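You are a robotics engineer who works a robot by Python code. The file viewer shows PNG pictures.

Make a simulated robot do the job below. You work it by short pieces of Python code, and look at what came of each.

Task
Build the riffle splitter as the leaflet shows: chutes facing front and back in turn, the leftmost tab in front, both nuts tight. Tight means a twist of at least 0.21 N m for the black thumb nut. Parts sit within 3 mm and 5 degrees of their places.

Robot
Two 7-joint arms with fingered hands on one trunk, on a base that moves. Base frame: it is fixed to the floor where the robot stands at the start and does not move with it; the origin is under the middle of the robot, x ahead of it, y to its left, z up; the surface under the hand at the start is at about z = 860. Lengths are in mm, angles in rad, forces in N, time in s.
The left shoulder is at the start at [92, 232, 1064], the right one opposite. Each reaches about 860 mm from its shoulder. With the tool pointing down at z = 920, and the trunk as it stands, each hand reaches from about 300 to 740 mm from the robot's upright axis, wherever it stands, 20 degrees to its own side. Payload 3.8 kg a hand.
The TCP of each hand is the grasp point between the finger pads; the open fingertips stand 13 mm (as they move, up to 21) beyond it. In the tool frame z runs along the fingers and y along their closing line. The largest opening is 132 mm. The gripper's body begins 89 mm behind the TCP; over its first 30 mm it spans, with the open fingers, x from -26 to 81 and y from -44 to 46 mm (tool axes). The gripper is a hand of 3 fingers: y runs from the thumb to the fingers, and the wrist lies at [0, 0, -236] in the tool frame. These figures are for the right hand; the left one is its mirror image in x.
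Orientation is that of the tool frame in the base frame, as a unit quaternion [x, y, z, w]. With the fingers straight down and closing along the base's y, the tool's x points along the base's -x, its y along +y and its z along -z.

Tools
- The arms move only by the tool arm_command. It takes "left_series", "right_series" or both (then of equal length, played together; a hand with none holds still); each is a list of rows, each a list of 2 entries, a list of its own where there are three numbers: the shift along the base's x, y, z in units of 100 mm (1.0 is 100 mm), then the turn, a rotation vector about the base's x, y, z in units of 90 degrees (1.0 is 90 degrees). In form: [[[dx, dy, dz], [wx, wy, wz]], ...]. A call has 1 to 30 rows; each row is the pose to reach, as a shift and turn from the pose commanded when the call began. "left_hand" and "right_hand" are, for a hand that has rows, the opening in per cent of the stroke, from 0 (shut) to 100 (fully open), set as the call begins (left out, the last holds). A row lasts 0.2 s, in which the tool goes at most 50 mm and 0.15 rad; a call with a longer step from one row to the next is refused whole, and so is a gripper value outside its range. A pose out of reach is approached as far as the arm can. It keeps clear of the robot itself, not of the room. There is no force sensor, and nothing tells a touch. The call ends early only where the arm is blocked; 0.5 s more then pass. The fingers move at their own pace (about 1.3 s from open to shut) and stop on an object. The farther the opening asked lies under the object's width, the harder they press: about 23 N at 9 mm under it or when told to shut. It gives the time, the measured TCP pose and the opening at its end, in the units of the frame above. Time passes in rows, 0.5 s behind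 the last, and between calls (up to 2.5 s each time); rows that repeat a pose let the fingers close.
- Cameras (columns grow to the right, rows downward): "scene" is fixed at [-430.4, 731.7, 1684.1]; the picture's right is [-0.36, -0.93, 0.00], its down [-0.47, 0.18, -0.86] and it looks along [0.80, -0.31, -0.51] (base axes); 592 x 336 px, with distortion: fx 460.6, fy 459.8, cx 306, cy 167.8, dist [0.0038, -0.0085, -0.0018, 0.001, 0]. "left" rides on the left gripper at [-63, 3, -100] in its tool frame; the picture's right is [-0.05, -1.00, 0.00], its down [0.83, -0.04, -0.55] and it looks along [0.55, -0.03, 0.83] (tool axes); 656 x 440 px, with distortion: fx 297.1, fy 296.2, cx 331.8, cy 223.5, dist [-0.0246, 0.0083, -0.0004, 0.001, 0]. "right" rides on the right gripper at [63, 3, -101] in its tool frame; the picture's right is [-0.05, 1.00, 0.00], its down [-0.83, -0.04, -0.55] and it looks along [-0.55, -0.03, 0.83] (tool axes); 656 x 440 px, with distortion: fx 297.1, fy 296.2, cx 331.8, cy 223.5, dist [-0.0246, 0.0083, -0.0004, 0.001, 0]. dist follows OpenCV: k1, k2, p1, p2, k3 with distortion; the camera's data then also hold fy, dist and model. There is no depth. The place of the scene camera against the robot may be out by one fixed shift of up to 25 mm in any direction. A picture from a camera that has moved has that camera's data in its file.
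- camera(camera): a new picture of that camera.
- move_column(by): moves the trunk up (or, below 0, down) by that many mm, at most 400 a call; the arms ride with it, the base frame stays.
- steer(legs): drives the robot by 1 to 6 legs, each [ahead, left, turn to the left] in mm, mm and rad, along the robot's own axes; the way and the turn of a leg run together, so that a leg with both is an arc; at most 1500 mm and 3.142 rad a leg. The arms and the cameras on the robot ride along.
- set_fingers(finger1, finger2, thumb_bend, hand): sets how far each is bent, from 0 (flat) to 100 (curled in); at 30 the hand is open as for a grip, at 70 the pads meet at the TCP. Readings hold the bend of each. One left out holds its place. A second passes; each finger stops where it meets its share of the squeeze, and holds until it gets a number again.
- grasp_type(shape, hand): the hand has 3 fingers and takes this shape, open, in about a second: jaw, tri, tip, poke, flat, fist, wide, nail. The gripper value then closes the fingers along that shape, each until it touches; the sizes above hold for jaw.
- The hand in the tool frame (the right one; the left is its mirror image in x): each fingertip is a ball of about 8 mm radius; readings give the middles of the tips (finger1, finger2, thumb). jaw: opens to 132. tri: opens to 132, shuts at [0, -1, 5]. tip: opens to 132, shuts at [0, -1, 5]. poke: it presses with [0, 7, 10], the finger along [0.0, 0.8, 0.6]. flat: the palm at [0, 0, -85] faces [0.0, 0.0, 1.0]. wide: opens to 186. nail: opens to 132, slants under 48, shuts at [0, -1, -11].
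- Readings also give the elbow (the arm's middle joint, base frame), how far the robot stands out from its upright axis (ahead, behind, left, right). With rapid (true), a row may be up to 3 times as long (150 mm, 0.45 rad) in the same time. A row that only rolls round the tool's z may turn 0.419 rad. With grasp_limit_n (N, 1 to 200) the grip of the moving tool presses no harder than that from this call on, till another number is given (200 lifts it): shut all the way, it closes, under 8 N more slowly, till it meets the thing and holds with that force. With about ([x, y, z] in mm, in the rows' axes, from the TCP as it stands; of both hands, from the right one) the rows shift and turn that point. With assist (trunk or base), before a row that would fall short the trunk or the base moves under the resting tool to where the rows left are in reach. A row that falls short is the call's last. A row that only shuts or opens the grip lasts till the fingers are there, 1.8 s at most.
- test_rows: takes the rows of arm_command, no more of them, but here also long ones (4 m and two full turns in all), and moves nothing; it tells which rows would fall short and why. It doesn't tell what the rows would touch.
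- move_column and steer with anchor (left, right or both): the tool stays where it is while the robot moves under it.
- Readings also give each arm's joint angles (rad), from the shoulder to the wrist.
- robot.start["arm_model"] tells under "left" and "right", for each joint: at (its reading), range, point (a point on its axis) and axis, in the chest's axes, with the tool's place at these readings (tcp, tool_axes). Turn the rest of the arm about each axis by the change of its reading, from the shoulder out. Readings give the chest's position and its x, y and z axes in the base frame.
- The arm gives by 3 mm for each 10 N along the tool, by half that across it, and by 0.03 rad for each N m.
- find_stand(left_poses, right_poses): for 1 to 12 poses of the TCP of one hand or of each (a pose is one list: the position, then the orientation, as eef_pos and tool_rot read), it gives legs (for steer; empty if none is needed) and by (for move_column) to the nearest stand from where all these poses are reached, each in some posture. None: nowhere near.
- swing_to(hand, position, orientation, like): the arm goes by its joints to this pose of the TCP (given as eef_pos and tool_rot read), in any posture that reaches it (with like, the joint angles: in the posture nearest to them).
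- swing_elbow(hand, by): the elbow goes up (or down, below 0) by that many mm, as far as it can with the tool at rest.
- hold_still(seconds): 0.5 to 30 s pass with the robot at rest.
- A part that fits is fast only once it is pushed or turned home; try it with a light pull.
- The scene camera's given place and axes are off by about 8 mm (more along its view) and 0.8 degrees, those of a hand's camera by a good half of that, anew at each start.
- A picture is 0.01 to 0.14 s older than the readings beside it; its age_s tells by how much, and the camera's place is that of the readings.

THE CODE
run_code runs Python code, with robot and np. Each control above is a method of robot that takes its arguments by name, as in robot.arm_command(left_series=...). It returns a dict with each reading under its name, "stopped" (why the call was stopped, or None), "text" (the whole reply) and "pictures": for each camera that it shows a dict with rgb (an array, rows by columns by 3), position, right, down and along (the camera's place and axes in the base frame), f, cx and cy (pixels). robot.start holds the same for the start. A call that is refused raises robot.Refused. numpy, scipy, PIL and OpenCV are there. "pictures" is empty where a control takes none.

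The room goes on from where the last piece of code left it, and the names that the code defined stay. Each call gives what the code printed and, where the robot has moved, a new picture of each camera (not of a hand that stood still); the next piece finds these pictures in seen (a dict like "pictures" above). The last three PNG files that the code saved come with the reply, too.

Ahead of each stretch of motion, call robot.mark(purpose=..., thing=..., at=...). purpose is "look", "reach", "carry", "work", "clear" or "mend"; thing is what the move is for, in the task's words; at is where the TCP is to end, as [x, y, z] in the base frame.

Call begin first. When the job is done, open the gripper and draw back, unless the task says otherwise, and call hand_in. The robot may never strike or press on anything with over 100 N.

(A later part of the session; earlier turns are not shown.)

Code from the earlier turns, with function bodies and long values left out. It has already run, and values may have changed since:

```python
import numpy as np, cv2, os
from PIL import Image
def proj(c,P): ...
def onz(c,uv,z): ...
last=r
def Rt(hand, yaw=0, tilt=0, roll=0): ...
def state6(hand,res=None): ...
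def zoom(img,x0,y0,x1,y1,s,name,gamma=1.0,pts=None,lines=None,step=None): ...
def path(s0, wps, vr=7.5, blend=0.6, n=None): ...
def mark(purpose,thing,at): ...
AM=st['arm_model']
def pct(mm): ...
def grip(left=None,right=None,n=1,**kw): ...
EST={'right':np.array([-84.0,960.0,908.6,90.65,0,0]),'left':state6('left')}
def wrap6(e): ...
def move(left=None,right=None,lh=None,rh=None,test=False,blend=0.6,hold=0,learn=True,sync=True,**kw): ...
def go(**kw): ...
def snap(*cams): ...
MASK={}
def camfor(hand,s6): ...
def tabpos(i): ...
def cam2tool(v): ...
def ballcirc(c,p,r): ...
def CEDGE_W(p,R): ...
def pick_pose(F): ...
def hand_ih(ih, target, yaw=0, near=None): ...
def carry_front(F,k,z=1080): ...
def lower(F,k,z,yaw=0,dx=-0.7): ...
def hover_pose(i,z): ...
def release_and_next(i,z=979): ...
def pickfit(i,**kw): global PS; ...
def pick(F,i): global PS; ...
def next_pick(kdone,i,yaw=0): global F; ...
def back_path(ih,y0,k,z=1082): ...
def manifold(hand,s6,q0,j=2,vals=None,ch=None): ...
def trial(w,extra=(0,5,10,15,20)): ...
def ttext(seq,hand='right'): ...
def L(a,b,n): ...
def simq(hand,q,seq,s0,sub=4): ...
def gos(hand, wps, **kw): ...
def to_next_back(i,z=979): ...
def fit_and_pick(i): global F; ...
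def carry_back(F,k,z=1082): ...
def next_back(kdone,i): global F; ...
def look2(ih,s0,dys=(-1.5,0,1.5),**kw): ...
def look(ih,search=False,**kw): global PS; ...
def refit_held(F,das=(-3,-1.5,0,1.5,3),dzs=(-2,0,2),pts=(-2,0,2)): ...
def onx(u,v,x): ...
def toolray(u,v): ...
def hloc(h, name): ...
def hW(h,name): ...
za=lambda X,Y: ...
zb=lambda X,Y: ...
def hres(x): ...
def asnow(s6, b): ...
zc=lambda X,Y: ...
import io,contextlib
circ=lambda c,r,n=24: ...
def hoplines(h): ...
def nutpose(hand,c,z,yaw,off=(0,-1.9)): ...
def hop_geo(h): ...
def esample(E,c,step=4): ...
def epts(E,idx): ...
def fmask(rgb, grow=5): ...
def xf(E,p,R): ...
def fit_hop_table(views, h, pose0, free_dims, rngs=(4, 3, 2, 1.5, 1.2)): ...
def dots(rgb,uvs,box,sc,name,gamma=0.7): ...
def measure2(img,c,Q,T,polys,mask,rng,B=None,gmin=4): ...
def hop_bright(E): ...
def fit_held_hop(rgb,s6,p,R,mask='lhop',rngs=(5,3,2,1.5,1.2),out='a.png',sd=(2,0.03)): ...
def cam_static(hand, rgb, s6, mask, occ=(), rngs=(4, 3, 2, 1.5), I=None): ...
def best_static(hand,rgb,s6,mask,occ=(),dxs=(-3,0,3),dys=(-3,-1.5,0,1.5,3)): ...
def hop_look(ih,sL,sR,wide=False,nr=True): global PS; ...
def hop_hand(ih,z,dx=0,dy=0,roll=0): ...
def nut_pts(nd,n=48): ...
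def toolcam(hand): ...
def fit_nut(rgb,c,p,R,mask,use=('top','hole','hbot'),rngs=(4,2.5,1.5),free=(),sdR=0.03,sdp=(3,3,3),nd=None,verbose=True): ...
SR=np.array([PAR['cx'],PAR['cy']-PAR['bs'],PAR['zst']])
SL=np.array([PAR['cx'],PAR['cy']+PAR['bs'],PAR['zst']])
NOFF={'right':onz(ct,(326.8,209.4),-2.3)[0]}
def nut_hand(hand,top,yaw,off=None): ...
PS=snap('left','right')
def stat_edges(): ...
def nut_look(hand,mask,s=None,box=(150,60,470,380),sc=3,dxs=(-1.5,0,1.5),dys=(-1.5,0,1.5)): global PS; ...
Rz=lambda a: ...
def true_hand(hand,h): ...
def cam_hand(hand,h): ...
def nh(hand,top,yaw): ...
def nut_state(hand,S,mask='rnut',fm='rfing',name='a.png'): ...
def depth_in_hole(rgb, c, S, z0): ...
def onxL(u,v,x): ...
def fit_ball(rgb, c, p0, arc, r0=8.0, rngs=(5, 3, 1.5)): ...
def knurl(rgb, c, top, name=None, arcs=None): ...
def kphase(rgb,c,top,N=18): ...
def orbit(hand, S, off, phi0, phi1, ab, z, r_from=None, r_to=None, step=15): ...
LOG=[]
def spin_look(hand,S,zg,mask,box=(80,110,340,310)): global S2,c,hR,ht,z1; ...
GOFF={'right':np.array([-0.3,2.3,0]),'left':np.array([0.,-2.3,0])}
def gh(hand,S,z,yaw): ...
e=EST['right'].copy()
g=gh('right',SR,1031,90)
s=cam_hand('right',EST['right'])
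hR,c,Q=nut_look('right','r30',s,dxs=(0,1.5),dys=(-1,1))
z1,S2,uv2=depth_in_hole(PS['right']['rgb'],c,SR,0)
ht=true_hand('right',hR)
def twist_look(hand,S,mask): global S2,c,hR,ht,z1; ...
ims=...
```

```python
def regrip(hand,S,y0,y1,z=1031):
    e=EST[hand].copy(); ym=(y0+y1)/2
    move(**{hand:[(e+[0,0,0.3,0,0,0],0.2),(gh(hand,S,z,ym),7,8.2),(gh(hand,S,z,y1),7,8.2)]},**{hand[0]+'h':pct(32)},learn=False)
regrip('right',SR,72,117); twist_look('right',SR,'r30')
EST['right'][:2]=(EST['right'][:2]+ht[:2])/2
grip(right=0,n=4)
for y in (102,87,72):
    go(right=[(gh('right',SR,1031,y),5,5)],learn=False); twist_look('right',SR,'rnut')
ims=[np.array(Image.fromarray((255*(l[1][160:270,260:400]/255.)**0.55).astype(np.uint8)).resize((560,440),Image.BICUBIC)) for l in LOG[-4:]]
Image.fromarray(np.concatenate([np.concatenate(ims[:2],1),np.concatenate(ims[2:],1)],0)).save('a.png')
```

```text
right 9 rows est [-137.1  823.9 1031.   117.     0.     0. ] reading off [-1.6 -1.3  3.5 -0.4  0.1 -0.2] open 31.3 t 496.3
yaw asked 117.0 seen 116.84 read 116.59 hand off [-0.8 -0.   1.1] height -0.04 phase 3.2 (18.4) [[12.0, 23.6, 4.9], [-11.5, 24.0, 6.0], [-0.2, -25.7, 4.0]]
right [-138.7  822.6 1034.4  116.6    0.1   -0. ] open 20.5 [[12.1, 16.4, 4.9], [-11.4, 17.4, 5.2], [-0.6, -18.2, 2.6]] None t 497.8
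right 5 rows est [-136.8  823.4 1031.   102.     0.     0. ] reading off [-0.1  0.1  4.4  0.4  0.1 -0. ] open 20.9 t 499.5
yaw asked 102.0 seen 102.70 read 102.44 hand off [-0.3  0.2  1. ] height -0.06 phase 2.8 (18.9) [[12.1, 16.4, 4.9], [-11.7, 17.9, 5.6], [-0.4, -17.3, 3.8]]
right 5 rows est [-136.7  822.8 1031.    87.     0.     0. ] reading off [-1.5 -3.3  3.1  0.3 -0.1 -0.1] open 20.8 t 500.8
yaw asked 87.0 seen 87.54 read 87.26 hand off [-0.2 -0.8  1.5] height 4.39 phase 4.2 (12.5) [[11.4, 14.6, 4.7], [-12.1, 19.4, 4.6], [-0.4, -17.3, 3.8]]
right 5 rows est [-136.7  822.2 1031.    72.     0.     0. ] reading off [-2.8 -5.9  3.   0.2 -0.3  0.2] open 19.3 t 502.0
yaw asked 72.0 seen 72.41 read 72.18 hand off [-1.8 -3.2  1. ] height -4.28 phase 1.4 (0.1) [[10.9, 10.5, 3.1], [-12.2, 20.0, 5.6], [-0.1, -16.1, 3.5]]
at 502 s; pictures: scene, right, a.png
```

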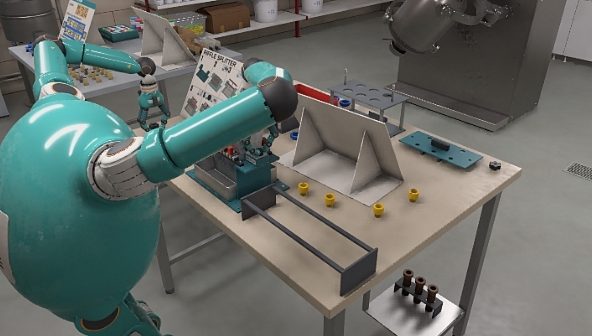

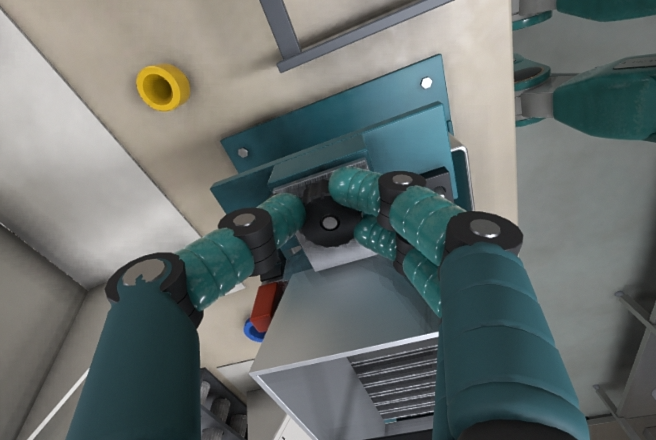

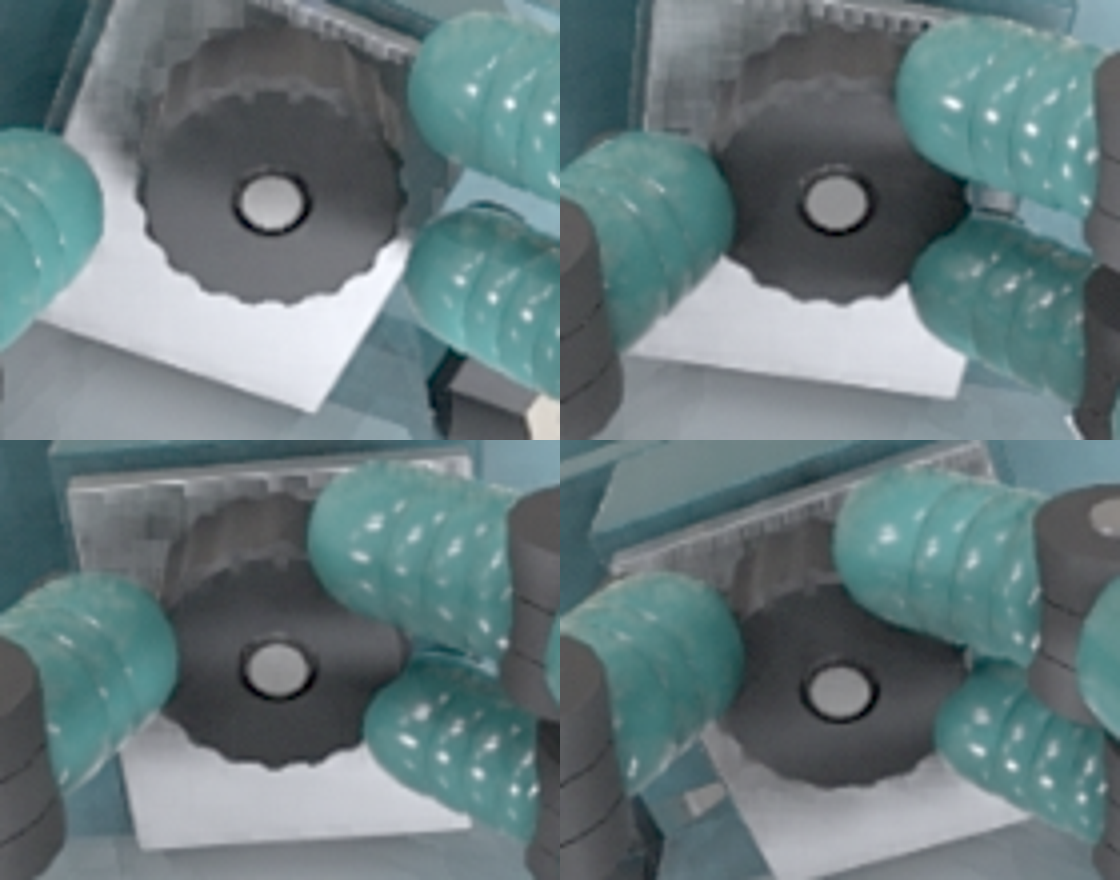

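```python
e=EST['right'].copy()
move(right=[(e+[0,0,0.3,0,0,0],0.2),(gh('right',SR,1031.5,95),7,8.2)],rh=pct(32),learn=False)
twist_look('right',SR,'r30')
zoom(PS['right']['rgb'],260,140,400,280,8,'a.png',gamma=0.55,lines=[proj(c,circ(S2+[0,0,-14.2],13.9,48))])
```

```text
right 6 rows est [-136.7  823.1 1031.5   95.     0.     0. ] reading off [-1.4  0.3  4.3 -0.1 -0.1  0. ] open 33.1 t 504.4
yaw asked 95.0 seen 95.10 read 94.85 hand off [-0.2  0.5  0.6] height 0.01 phase 3.2 (17.7) [[12.5, 24.0, 5.1], [-11.8, 23.2, 4.2], [-0.6, -23.8, 4.1]]
a.png u=259.5+X/8  v=139.5+Y/8
at 504 s; pictures: scene, right, a.png
```

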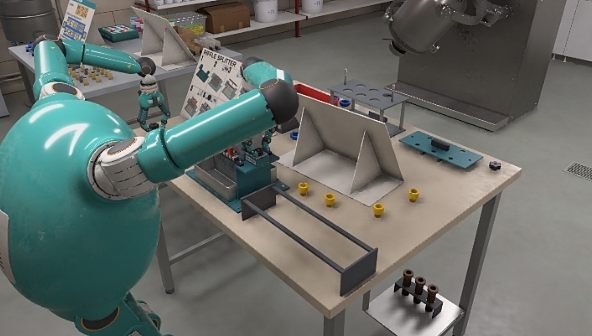

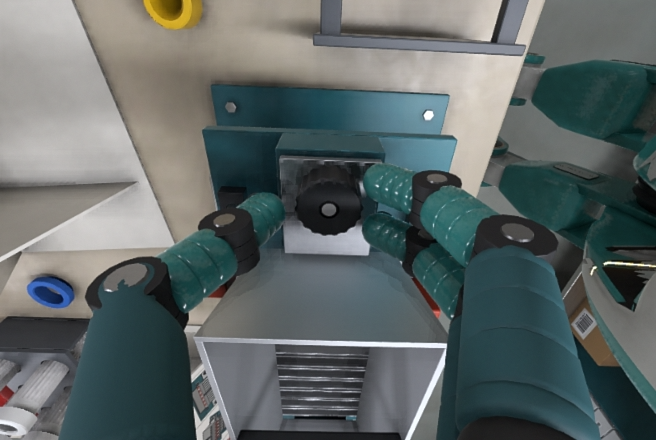

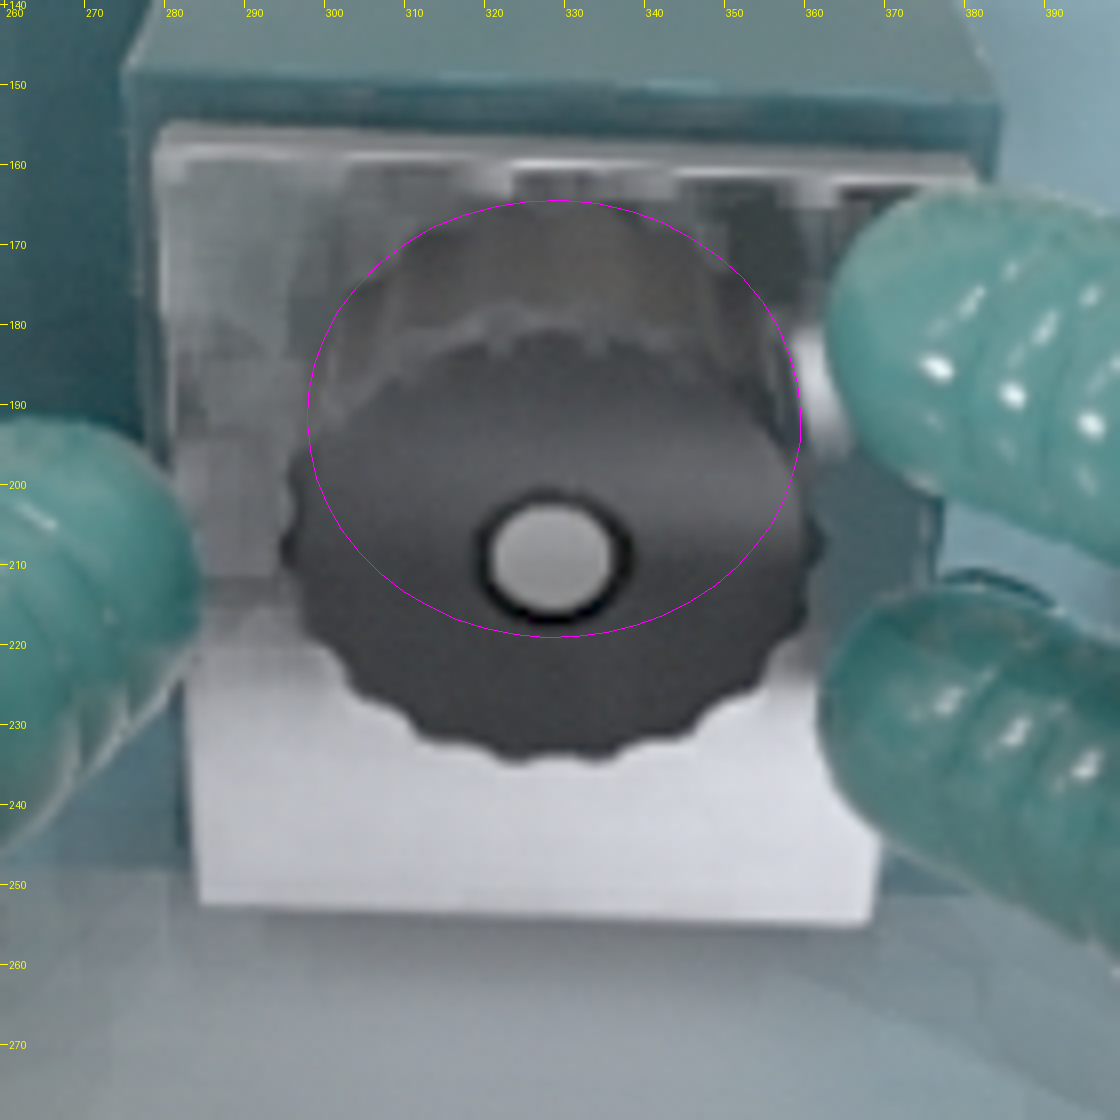

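```python
PS=dict(PS); PS.update(snap('left','right','scene'))
Image.fromarray(PS['left']['rgb']).resize((1312,880),Image.BICUBIC).save('a.png')
Image.fromarray(PS['scene']['rgb']).resize((1184,672),Image.BICUBIC).save('b.png')
print(state6('left'),last['left_joint angles'],last['left_fingertips'],last['left_opening'])
print(np.round(AM['left']['range'],2))
for k in MASK: print(k,MASK[k].shape,MASK[k].dtype,MASK[k].mean())
```

```text
[-190.  1408.9  909.1  -90.3    0.2   -0.3] [1.407, 1.759, -1.487, 1.805, -1.382, 1.21, 0.326] [[-12.5, 26.6, 5.3], [12.5, 26.9, 6.0], [0.0, -28.2, 4.1]] 39.0
[[-1.1  3. ]
 [-0.4  2.6]
 [-2.6  2.6]
 [ 0.   2.5]
 [-2.9  2.9]
 [-2.   2. ]
 [-3.   3. ]]
rclosed (440, 656) uint8 0.28922186807095346
r30 (440, 656) uint8 0.280262610864745
lopen (440, 656) uint8 0.27826704545454545
rskew (440, 656) uint8 0.2558966186252772
l36 (440, 656) uint8 0.3049750554323725
none (440, 656) uint8 0.0
r38 (440, 656) uint8 0.32971521618625277
r0 (440, 656) uint8 0.29115853658536583
lhop (440, 656) uint8 0.3138927383592018
rnut (440, 656) uint8 0.26958495011086475
rfing (440, 656) uint8 0.05425443458980044
r108 (440, 656) uint8 0.2548815133037694
at 504 s; pictures: a.png, b.png
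```

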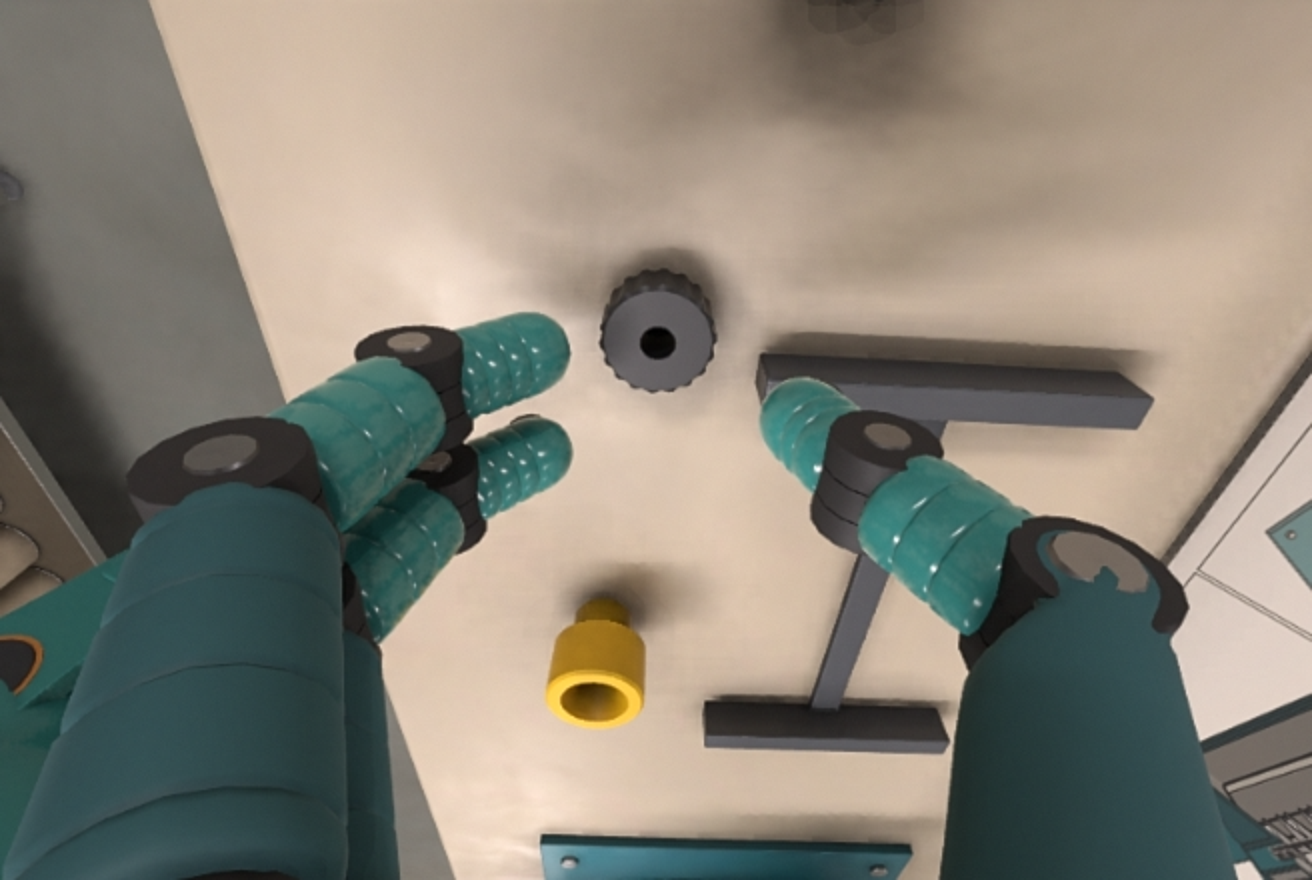

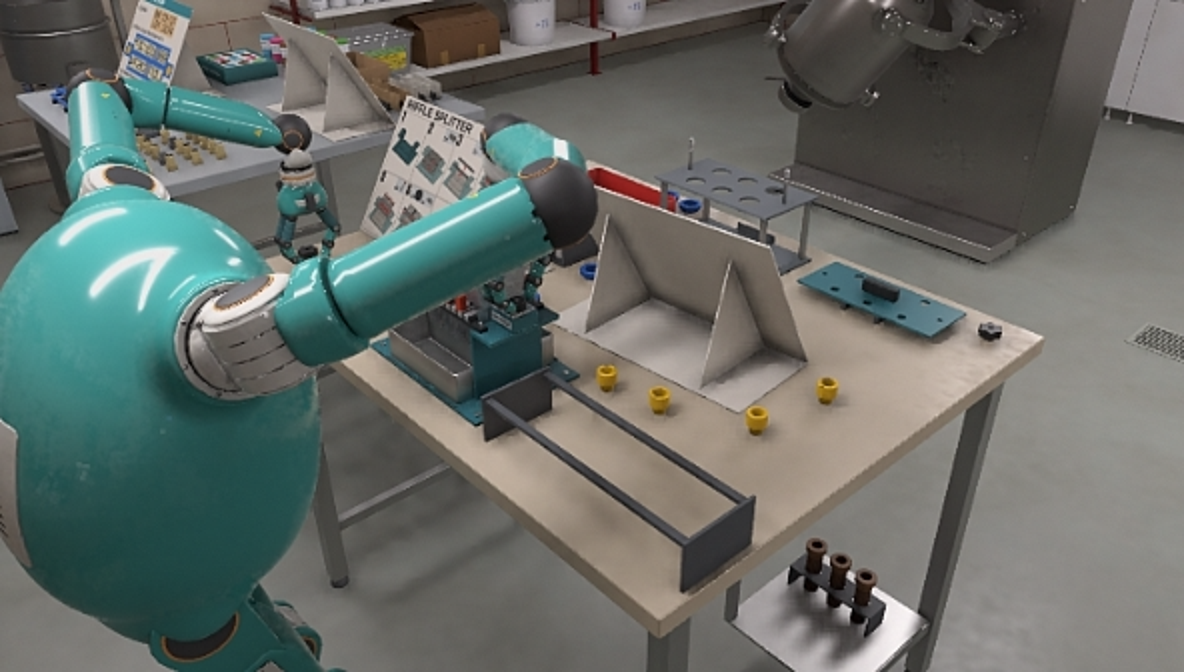

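```python
s=EST['left']+wrap6(state6('left')-EST['left'])*0.5
c=camfor('left',s); rgb=PS['left']['rgb']
p0=onz(c,np.array([[328.3,171.3]]),874.5)[0]; print(p0)
p,R,uvs,n2=fit_nut(rgb,c,p0,np.eye(3),'none',use=('top','hole'),sdp=(3,3,0.05),sdR=0.002)
p,R,uvs,n2=fit_nut(rgb,c,p0,np.eye(3),'none',use=('top','hole'),sdp=(3,3,3),sdR=0.002)
print('bar bottom corners',onz(c,np.array([[381,176],[560,186]]),860.5))
for z in (868,870,872): print('bar top',z,onz(c,np.array([[384,189],[576,199],[568,214]]),z))
zoom(rgb,260,110,440,230,7,'a.png',gamma=0.6,pts=np.vstack(uvs))
```

```text
[-191.9 1411.5  874.5]
nut top [-191.9 1411.4  874.5] axis lean [-0. -0.] sd [0.  0.  0.1 0.  0. ] {} [(19, 0.07), (48, 0.08)]
nut top [-191.9 1411.4  874.4] axis lean [-0. -0.] sd [0.  0.2 0.4 0.  0. ] {} [(19, 0.05), (48, 0.07)]
bar bottom corners [[-163.3 1404.   860.5]
 [ -63.1 1403.6  860.5]]
bar top 868 [[-162.2 1400.1  868. ]
 [ -57.2 1399.9  868. ]
 [ -56.7 1390.3  868. ]]
bar top 870 [[-162.7 1401.1  870. ]
 [ -59.1 1400.9  870. ]
 [ -58.7 1391.4  870. ]]
bar top 872 [[-163.1 1402.1  872. ]
 [ -61.1 1401.9  872. ]
 [ -60.6 1392.6  872. ]]
a.png u=259.5+X/7  v=109.5+Y/7
at 504 s; pictures: a.png
```

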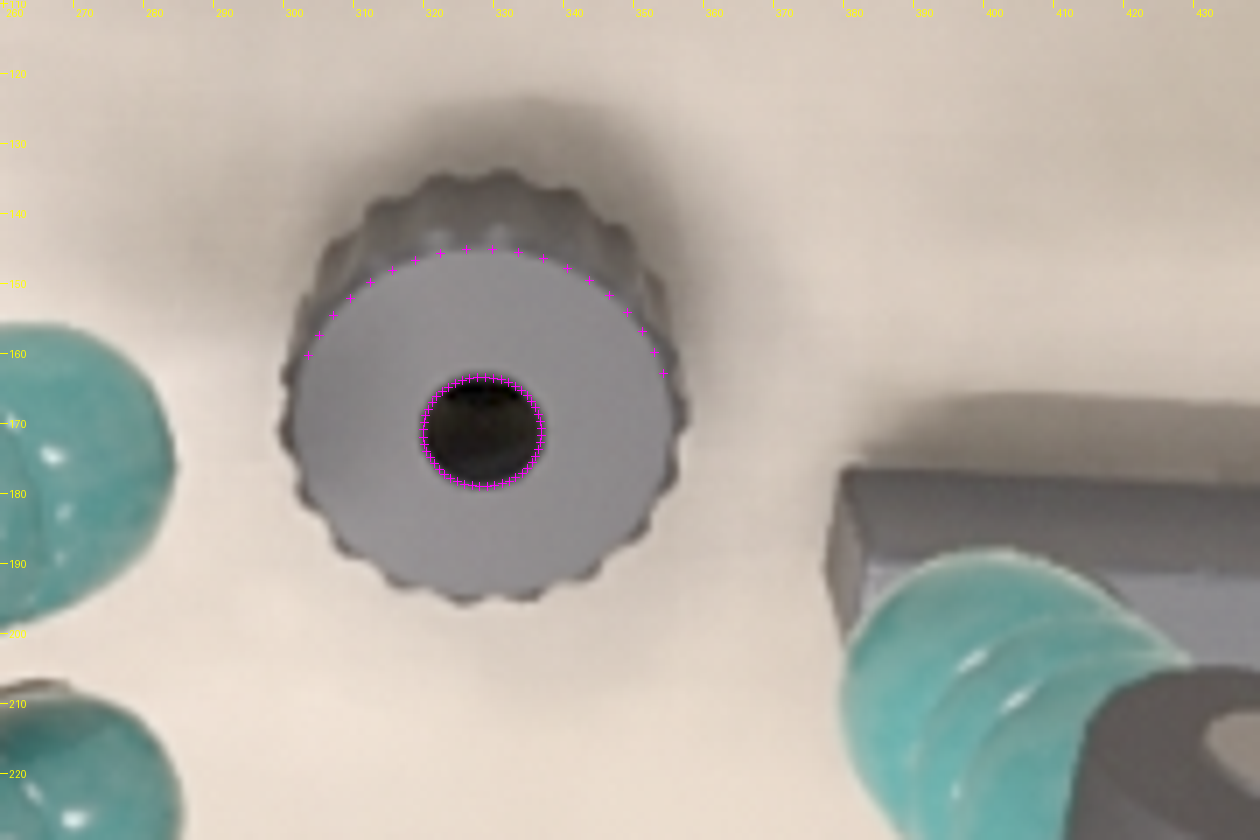

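```python
ct=toolcam('left'); R0=Rt('left',0,0,0); tips=np.array(last['left_fingertips'])@R0.T; print(tips)
out=[]
for i,arc in ((0,(-100,60)),(1,(-70,70)),(2,(150,290))):
    b,r,uv=fit_ball(rgb,ct,tips[i],arc,rngs=(8,5,3,1.5)); print(i,b-tips[i],r); out.append((uv,(255,0,255)))
dots(rgb,out+[(proj(ct,tips),(255,255,0))],(200,130,460,280),5,'a.png')
```

```text
[[-12.5 -26.6  -5.3]
 [ 12.5 -26.9  -6. ]
 [  0.   28.2  -4.1]]
0 [0.7 0.3 0. ] 7.433006950006347
1 [-0.7 -0.2  0. ] 7.816098762520844
2 [-0.4 -0.4  0. ] 8.667033987957419
at 504 s; pictures: a.png
```

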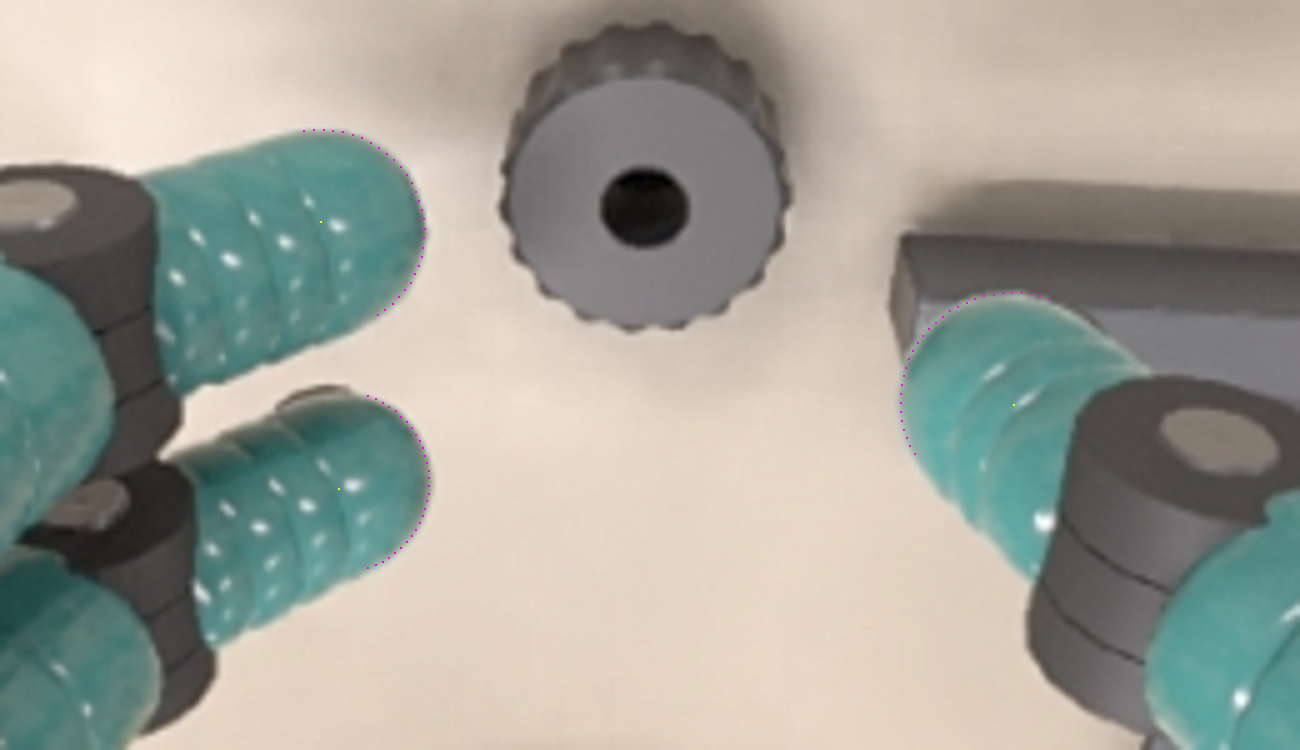

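```python
e=EST['right'].copy()
tgt=np.array([-250,680,1120,80,0,0.])
mark('clear','right thumb nut',tgt)
go(right=[(e+[0,0,8,0,0,0],8),(e+[0,-3,32,0,0,0],14),(np.array([-165,775,1100,90,0,0.]),35),(tgt,40)],learn=False)
print(last['right_elbow'] if 'right_elbow' in last else last.keys())
```

```text
right 9 rows est [-250.  680. 1120.   80.    0.    0.] reading off [-0.7 -3.3  1.2 -0.4  0.1 -0.1] open 33.1 t 506.6
[257.4, 545.4, 1322.2]
at 507 s; pictures: scene, right
```

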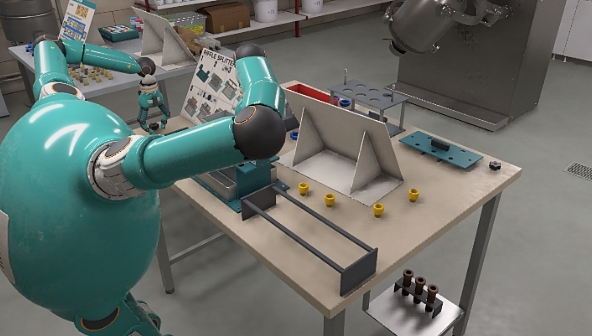

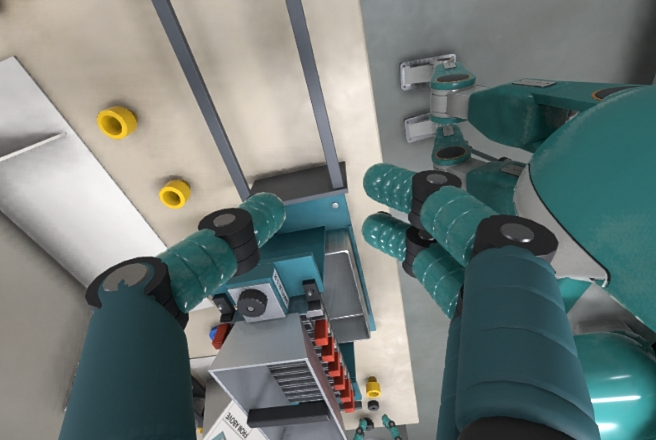

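```python
EST['left']=s.copy(); EST['left'][4:]=0
NUT1=p.copy(); print(NUT1,EST['left'])
g=gh('left',NUT1,876.5,-62); print(g)
mark('reach','left thumb nut',g)
go(left=[(g+[0,0,14,0,0,0],7,7),(g,5)],learn=False)
PS.update(snap('left')); rgb=PS['left']['rgb']; ct=toolcam('left')
pp,R,uvs,n2=fit_nut(rgb,ct,np.array([0,-2.3,-2.]),np.eye(3),'none',use=('top','hole'),sdp=(3,3,3),sdR=0.002,rngs=(8,5,3,1.5))
zoom(rgb,220,130,460,300,5,'a.png',gamma=0.6,pts=np.vstack(uvs))
```

```text
[-191.9 1411.4  874.4] [-189.9 1409.8  909.5  -90.1    0.     0. ]
[-189.8 1412.5  876.5  -62.     0.     0. ]
left 9 rows est [-189.8 1412.5  876.5  -62.     0.     0. ] reading off [ 0.3 -0.1  1.  -0.5  0.3 -0.4] open 39.0 t 508.7
nut top [-0.  -2.4 -2.3] axis lean [-0.  0.] sd [0.2 0.  0.3 0.  0. ] {} [(16, 0.33), (48, 0.17)]
a.png u=219.5+X/5  v=129.5+Y/5
at 509 s; pictures: scene, left, a.png
```

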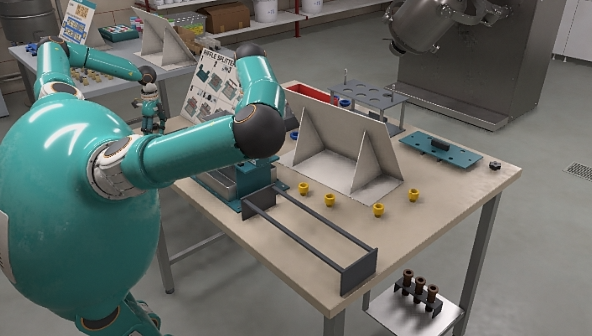

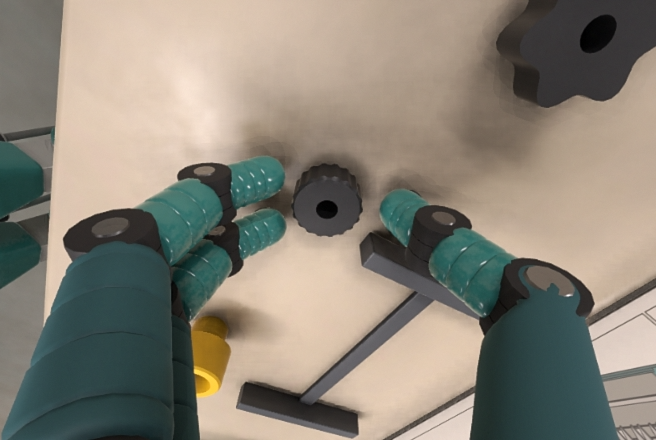

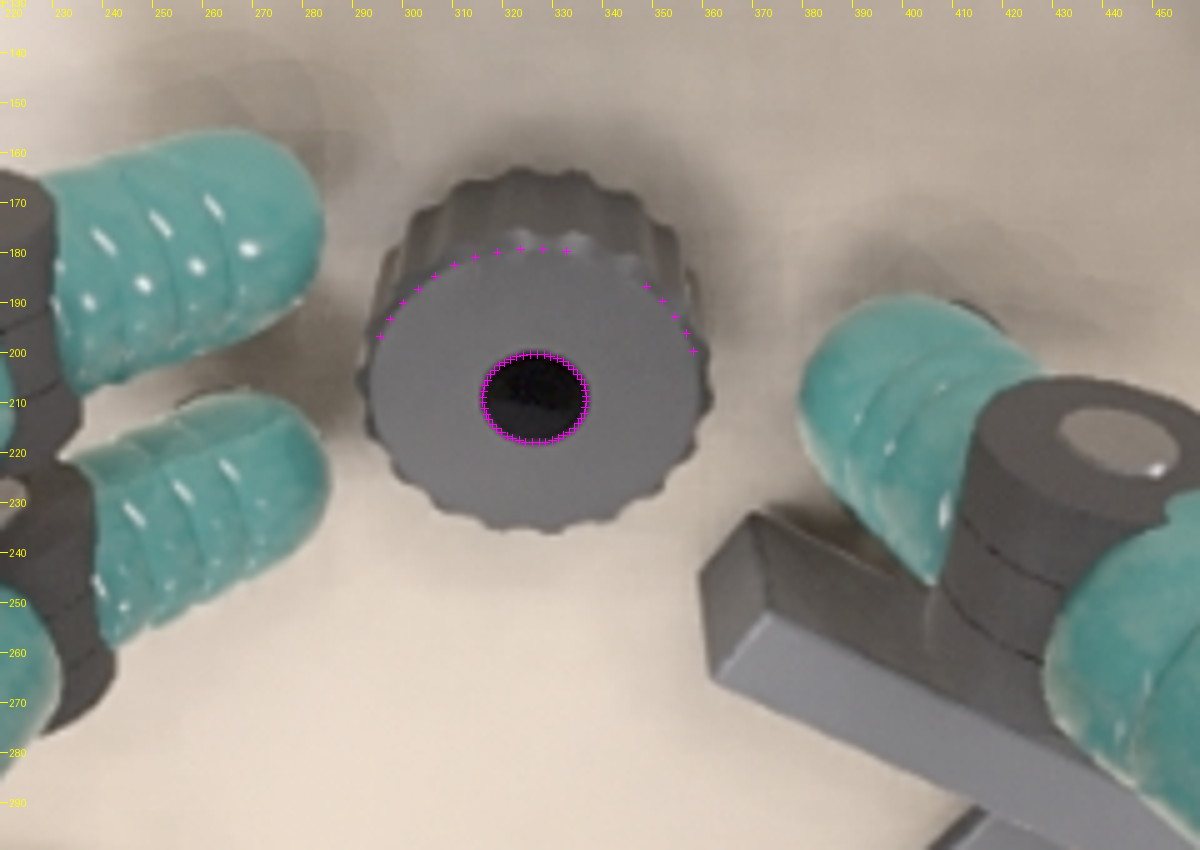

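```python
grip(left=0,n=4,grasp_limit_n=12)
hov=nut_hand('left',SL+[0,0,22],-72,np.array([0,-2.3,-2.3]))
mark('carry','left thumb nut',hov)
e=EST['left'].copy()
go(left=[(e+[0,0,24,0,0,0],8)],learn=False)
PS.update(snap('left')); rgb=PS['left']['rgb']
pp,R,uvs,n2=fit_nut(rgb,ct,np.array([0,-2.3,-2.]),np.eye(3),'none',use=('top','hole'),sdp=(3,3,3),sdR=0.002,rngs=(8,5,3,1.5))
print(last['left_fingertips'])
zoom(rgb,220,130,460,300,5,'a.png',gamma=0.6,pts=np.vstack(uvs))
```

```text
left [-189.5 1412.4  877.5  -62.5    0.3   -0.4] open 21.2 [[-12.3, 17.8, 5.2], [12.1, 17.7, 5.1], [-0.8, -17.9, 3.5]] None t 510.3
left 5 rows est [-189.8 1412.5  900.5  -62.     0.     0. ] reading off [-0.1 -0.6 -0.1 -0.5  0.3 -0.4] open 20.5 t 511.6
nut top [-0.5 -2.4 -1.3] axis lean [ 0. -0.] sd [0.2 0.  0.4 0.  0. ] {} [(15, 0.62), (48, 0.19)]
[[-12.3, 17.8, 5.2], [12.1, 17.7, 5.1], [0.4, -17.7, 3.6]]
a.png u=219.5+X/5  v=129.5+Y/5
at 512 s; pictures: scene, left, a.png
```

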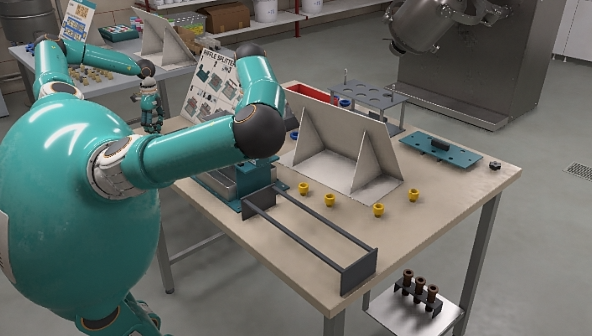

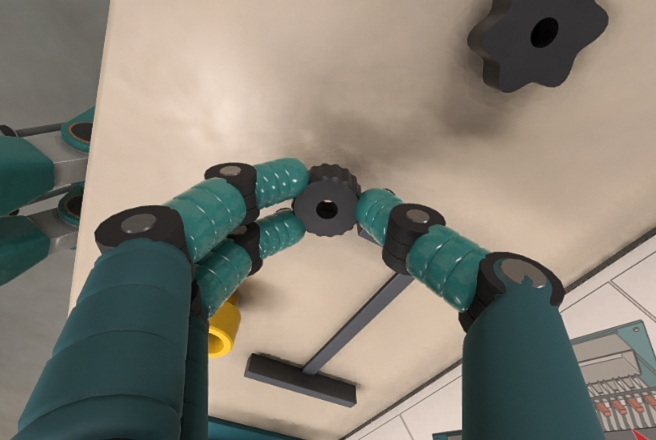

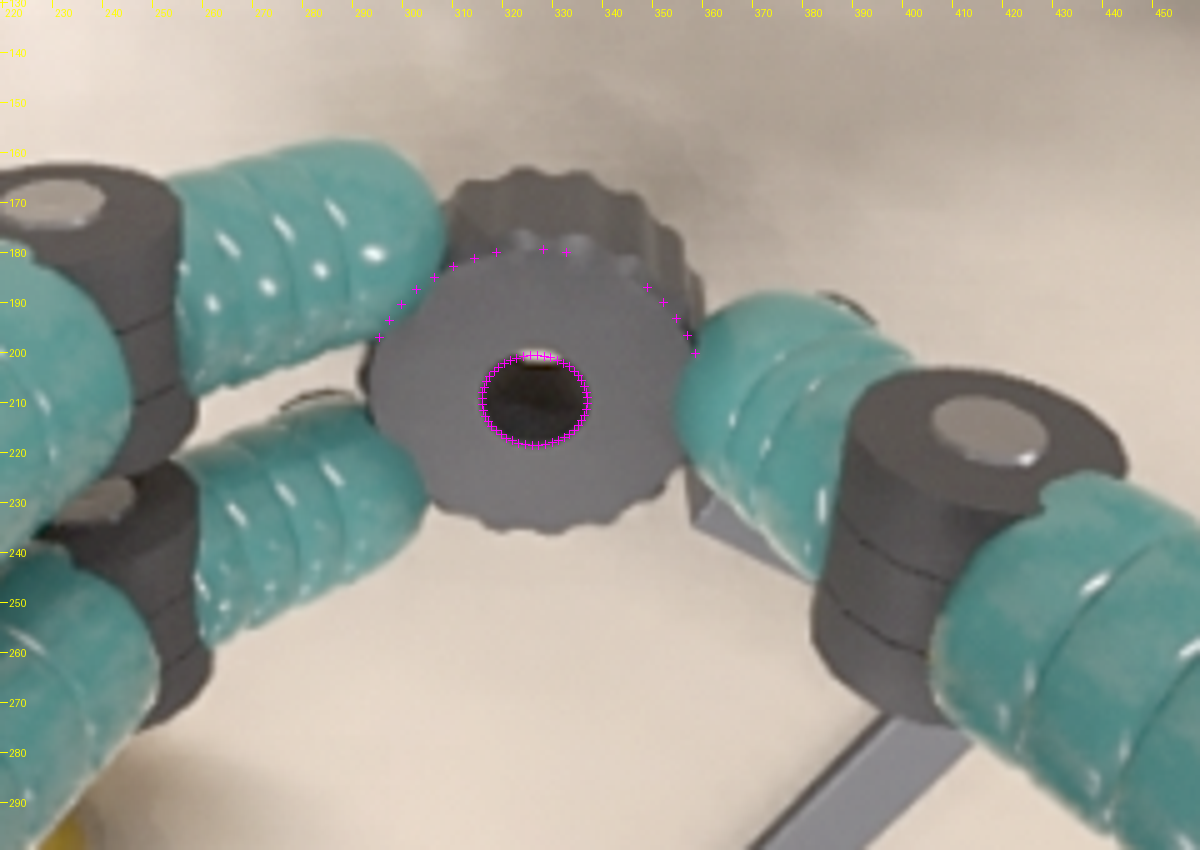

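```python
NOFF['left']=np.array([0.,-2.4,-2.3])
def pmask(polys,dil=3):
    m=np.zeros((440,656),np.uint8)
    for P in polys: cv2.fillPoly(m,[np.array(P,np.int32)],1)
    return cv2.dilate(m,np.ones((2*dil+1,2*dil+1),np.uint8))
MASK['lnut']=pmask([[(18,440),(50,360),(92,265),(92,225),(120,205),(165,200),(200,178),(205,162),(250,160),(285,155),(308,165),(325,160),(350,165),(362,185),(390,185),(402,198),(440,208),(447,226),(490,248),(530,252),(563,275),(567,305),(585,370),(605,440),(460,440),(460,330),(455,315),(410,278),(380,270),(378,248),(355,228),(330,240),(305,238),(260,262),(255,278),(212,315),(212,440)]])
MASK['lfing']=pmask([[(250,164),(287,157),(303,164),(309,176),(305,188),(292,198),(255,210)],[(255,220),(290,210),(302,218),(305,230),(296,243),(260,258)],[(355,210),(360,195),(375,187),(400,198),(385,246),(362,228)]],2)
ov=rgb.copy(); ov[MASK['lnut']>0,0]=200; ov[MASK['lfing']>0,2]=255
Image.fromarray(ov).resize((1312,880)).save('a.png')
hov=nh('left',SL+[0,0,21],-72); print(hov)
e=EST['left'].copy()
wp=[(np.array([-188,1385,985,-64,0,0.]),30),(np.array([-170,1250,1075,-68,0,0.]),42),(np.r_[hov[0]-3,hov[1]+35,1072,-71,0,0],35),(hov+[0,0,6,0,0,0],16),(hov,6)]
print(move(left=wp,test=True))
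Q=simq('left',last['left_joint angles'],path(EST['left'],wp),EST['left'],sub=1); print(np.round(Q[[0,-1]],2))
```

```text
[-136.7 1095.8 1053.6  -72.     0.     0. ]
True
[[ 1.4  1.8 -1.5  1.8 -1.4  1.2  0.8]
 [ 1.9  1.1 -1.3  1.8 -1.3  1.6  1.4]]
at 512 s; pictures: scene, a.png
```

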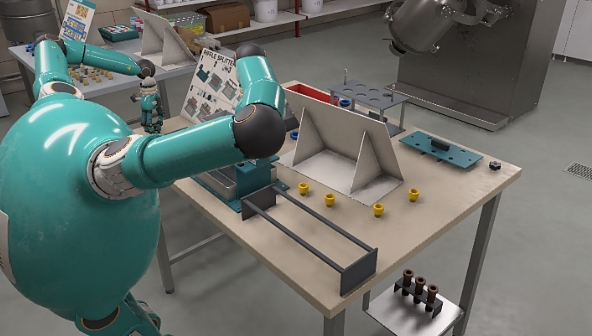

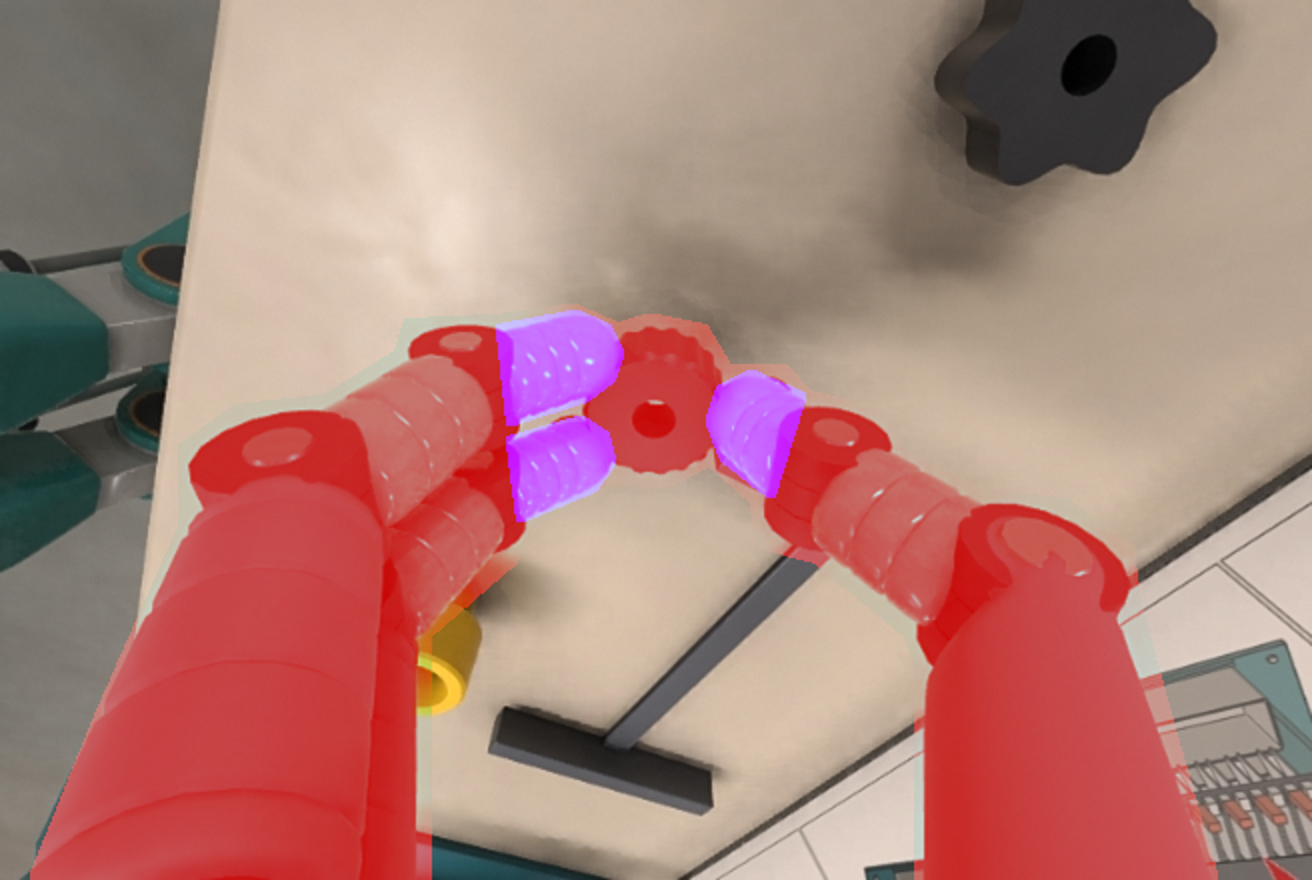

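```python
hov=nh('left',SL+[0,0,22],-74)
wp=[(np.array([-188,1385,985,-64,0,0.]),30),(np.array([-170,1250,1075,-68,0,0.]),42),(np.r_[hov[0]-3,hov[1]+35,1072,-72,0,0],35),(hov+[0,0,6,0,0,0],16),(hov,6)]
go(left=wp,learn=False)
h,c,Q=nut_look('left','lnut',dxs=(-3,0,3),dys=(-3,0,3))
print(h-EST['left'],'nut top from stud',h[:3]+Rz(h[3])@NOFF['left']-SL)
dots(PS['left']['rgb'],[(proj(c,Q),(255,255,0)),(proj(c,circ(SL,3)),(255,0,255))],(100,40,560,440),3,'a.png',gamma=0.6)
```

```text
left 15 rows est [-136.7 1095.8 1054.6  -74.     0.     0. ] reading off [ 0.2  0.1  0.7 -0.2  0.4  0. ] open 20.3 t 515.1
left [(513, [0.2, -0.5, -0.7]), (513, [0.5, -0.6, -0.8]), (415, [-2.5, -0.6, -0.9])] -> [-136.43, 1095.3, 1054.16, -74.01, 0.2, 0.15]
[ 0.3 -0.5 -0.5 -0.   0.2  0.2] nut top from stud [ 0.3 -0.5 21.5]
at 515 s; pictures: scene, left, a.png
```

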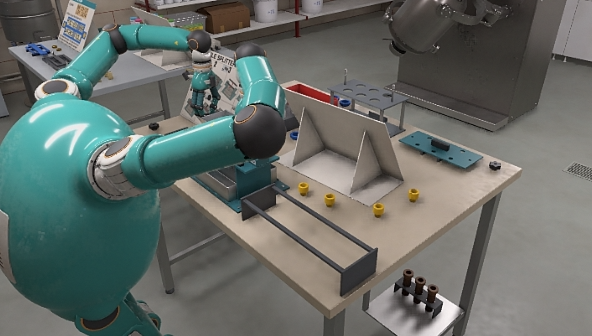

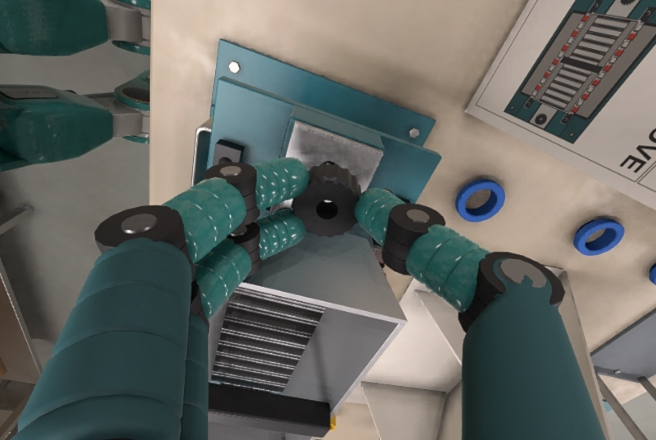

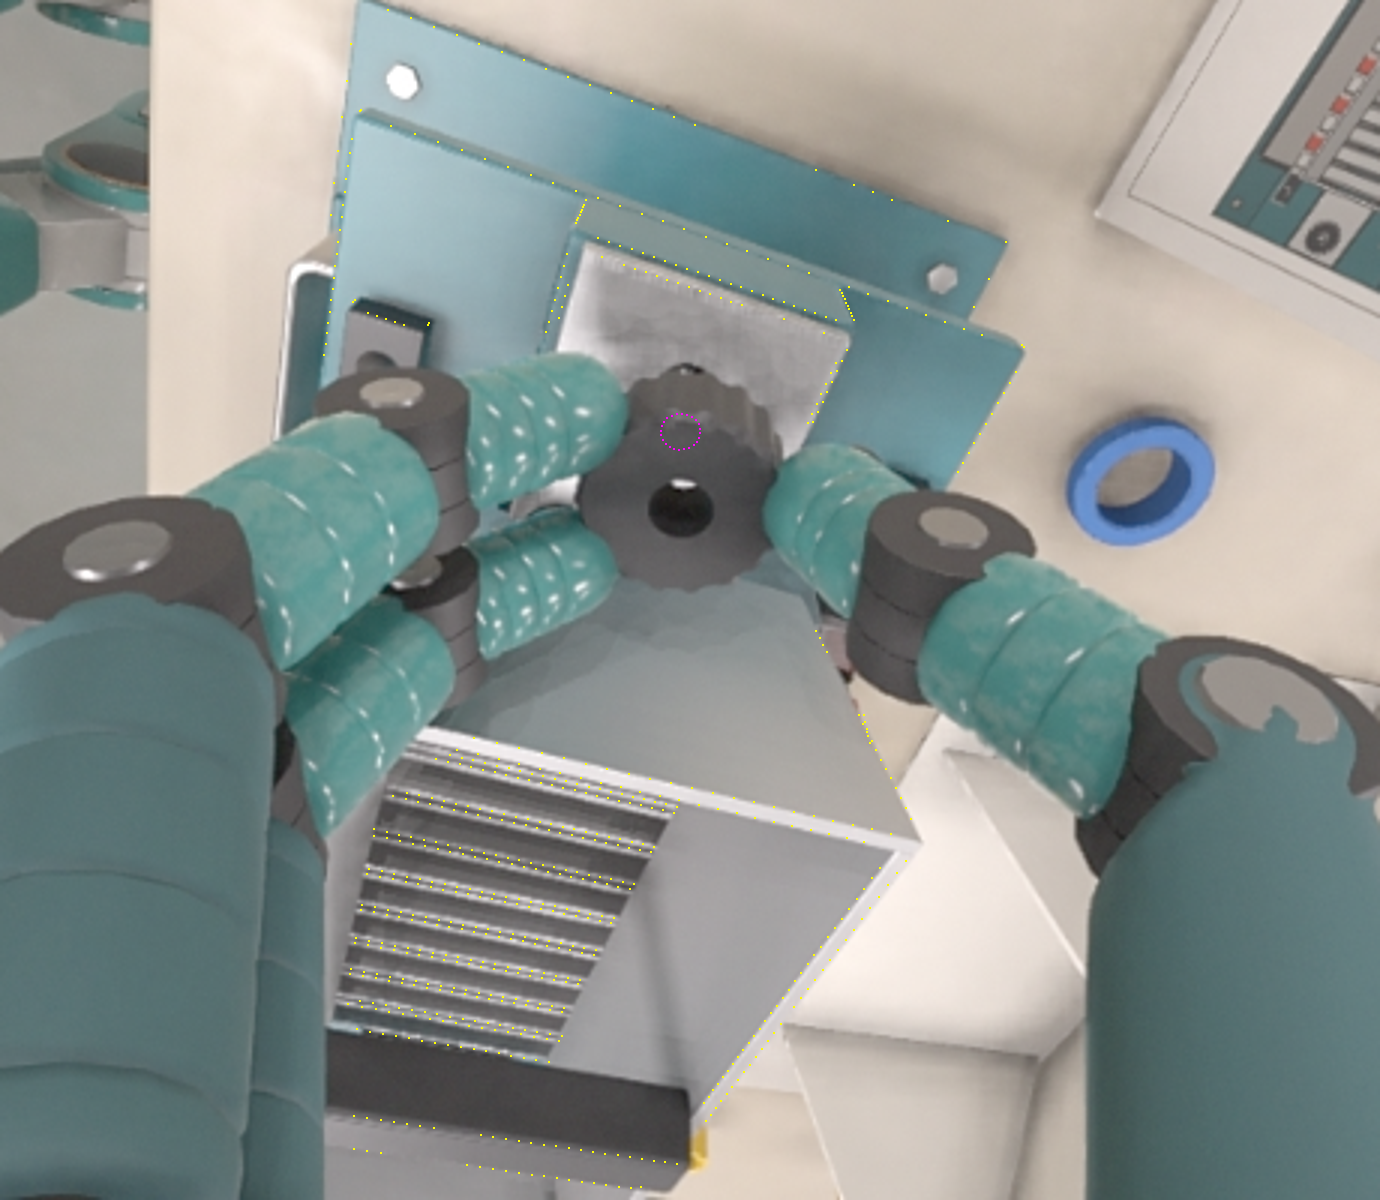

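```python
EST['left'][:3]=h[:3]; EST['left'][3]=h[3]
g=nh('left',SL+[0,0,8],-73)
mark('carry','left thumb nut',nh('left',SL+[0,0,2.5],-73))
move(left=[(nh('left',SL+[0,0,16.5],-73),3),(g,2.2)],learn=False)
h,c,p=nut_state('left',SL,'lnut','lfing'); print(h-EST['left'])
```

```text
left 7 rows est [-136.7 1095.8 1040.6  -73.     0.     0. ] reading off [-1.8 -0.7  1.  -0.2  0.1 -0.1] open 20.9 t 516.7
left [(472, [-1.0, -0.1, -0.1]), (464, [0.3, -1.9, -1.4]), (451, [-0.1, -0.2, -0.1])] -> [-137.68, 1095.67, 1041.02, -73.06, 0.42, -0.17]
nut top from stud top [-0.3 -0.5  8.4] | if on the axis: height 8.97, side 0.41 | tips [[-12.1, 16.9, 4.4], [12.1, 17.7, 5.1], [-0.1, -18.6, 3.8]]
[-1.  -0.1  0.4 -0.1  0.4 -0.2]
at 517 s; pictures: scene, left, a.png
```

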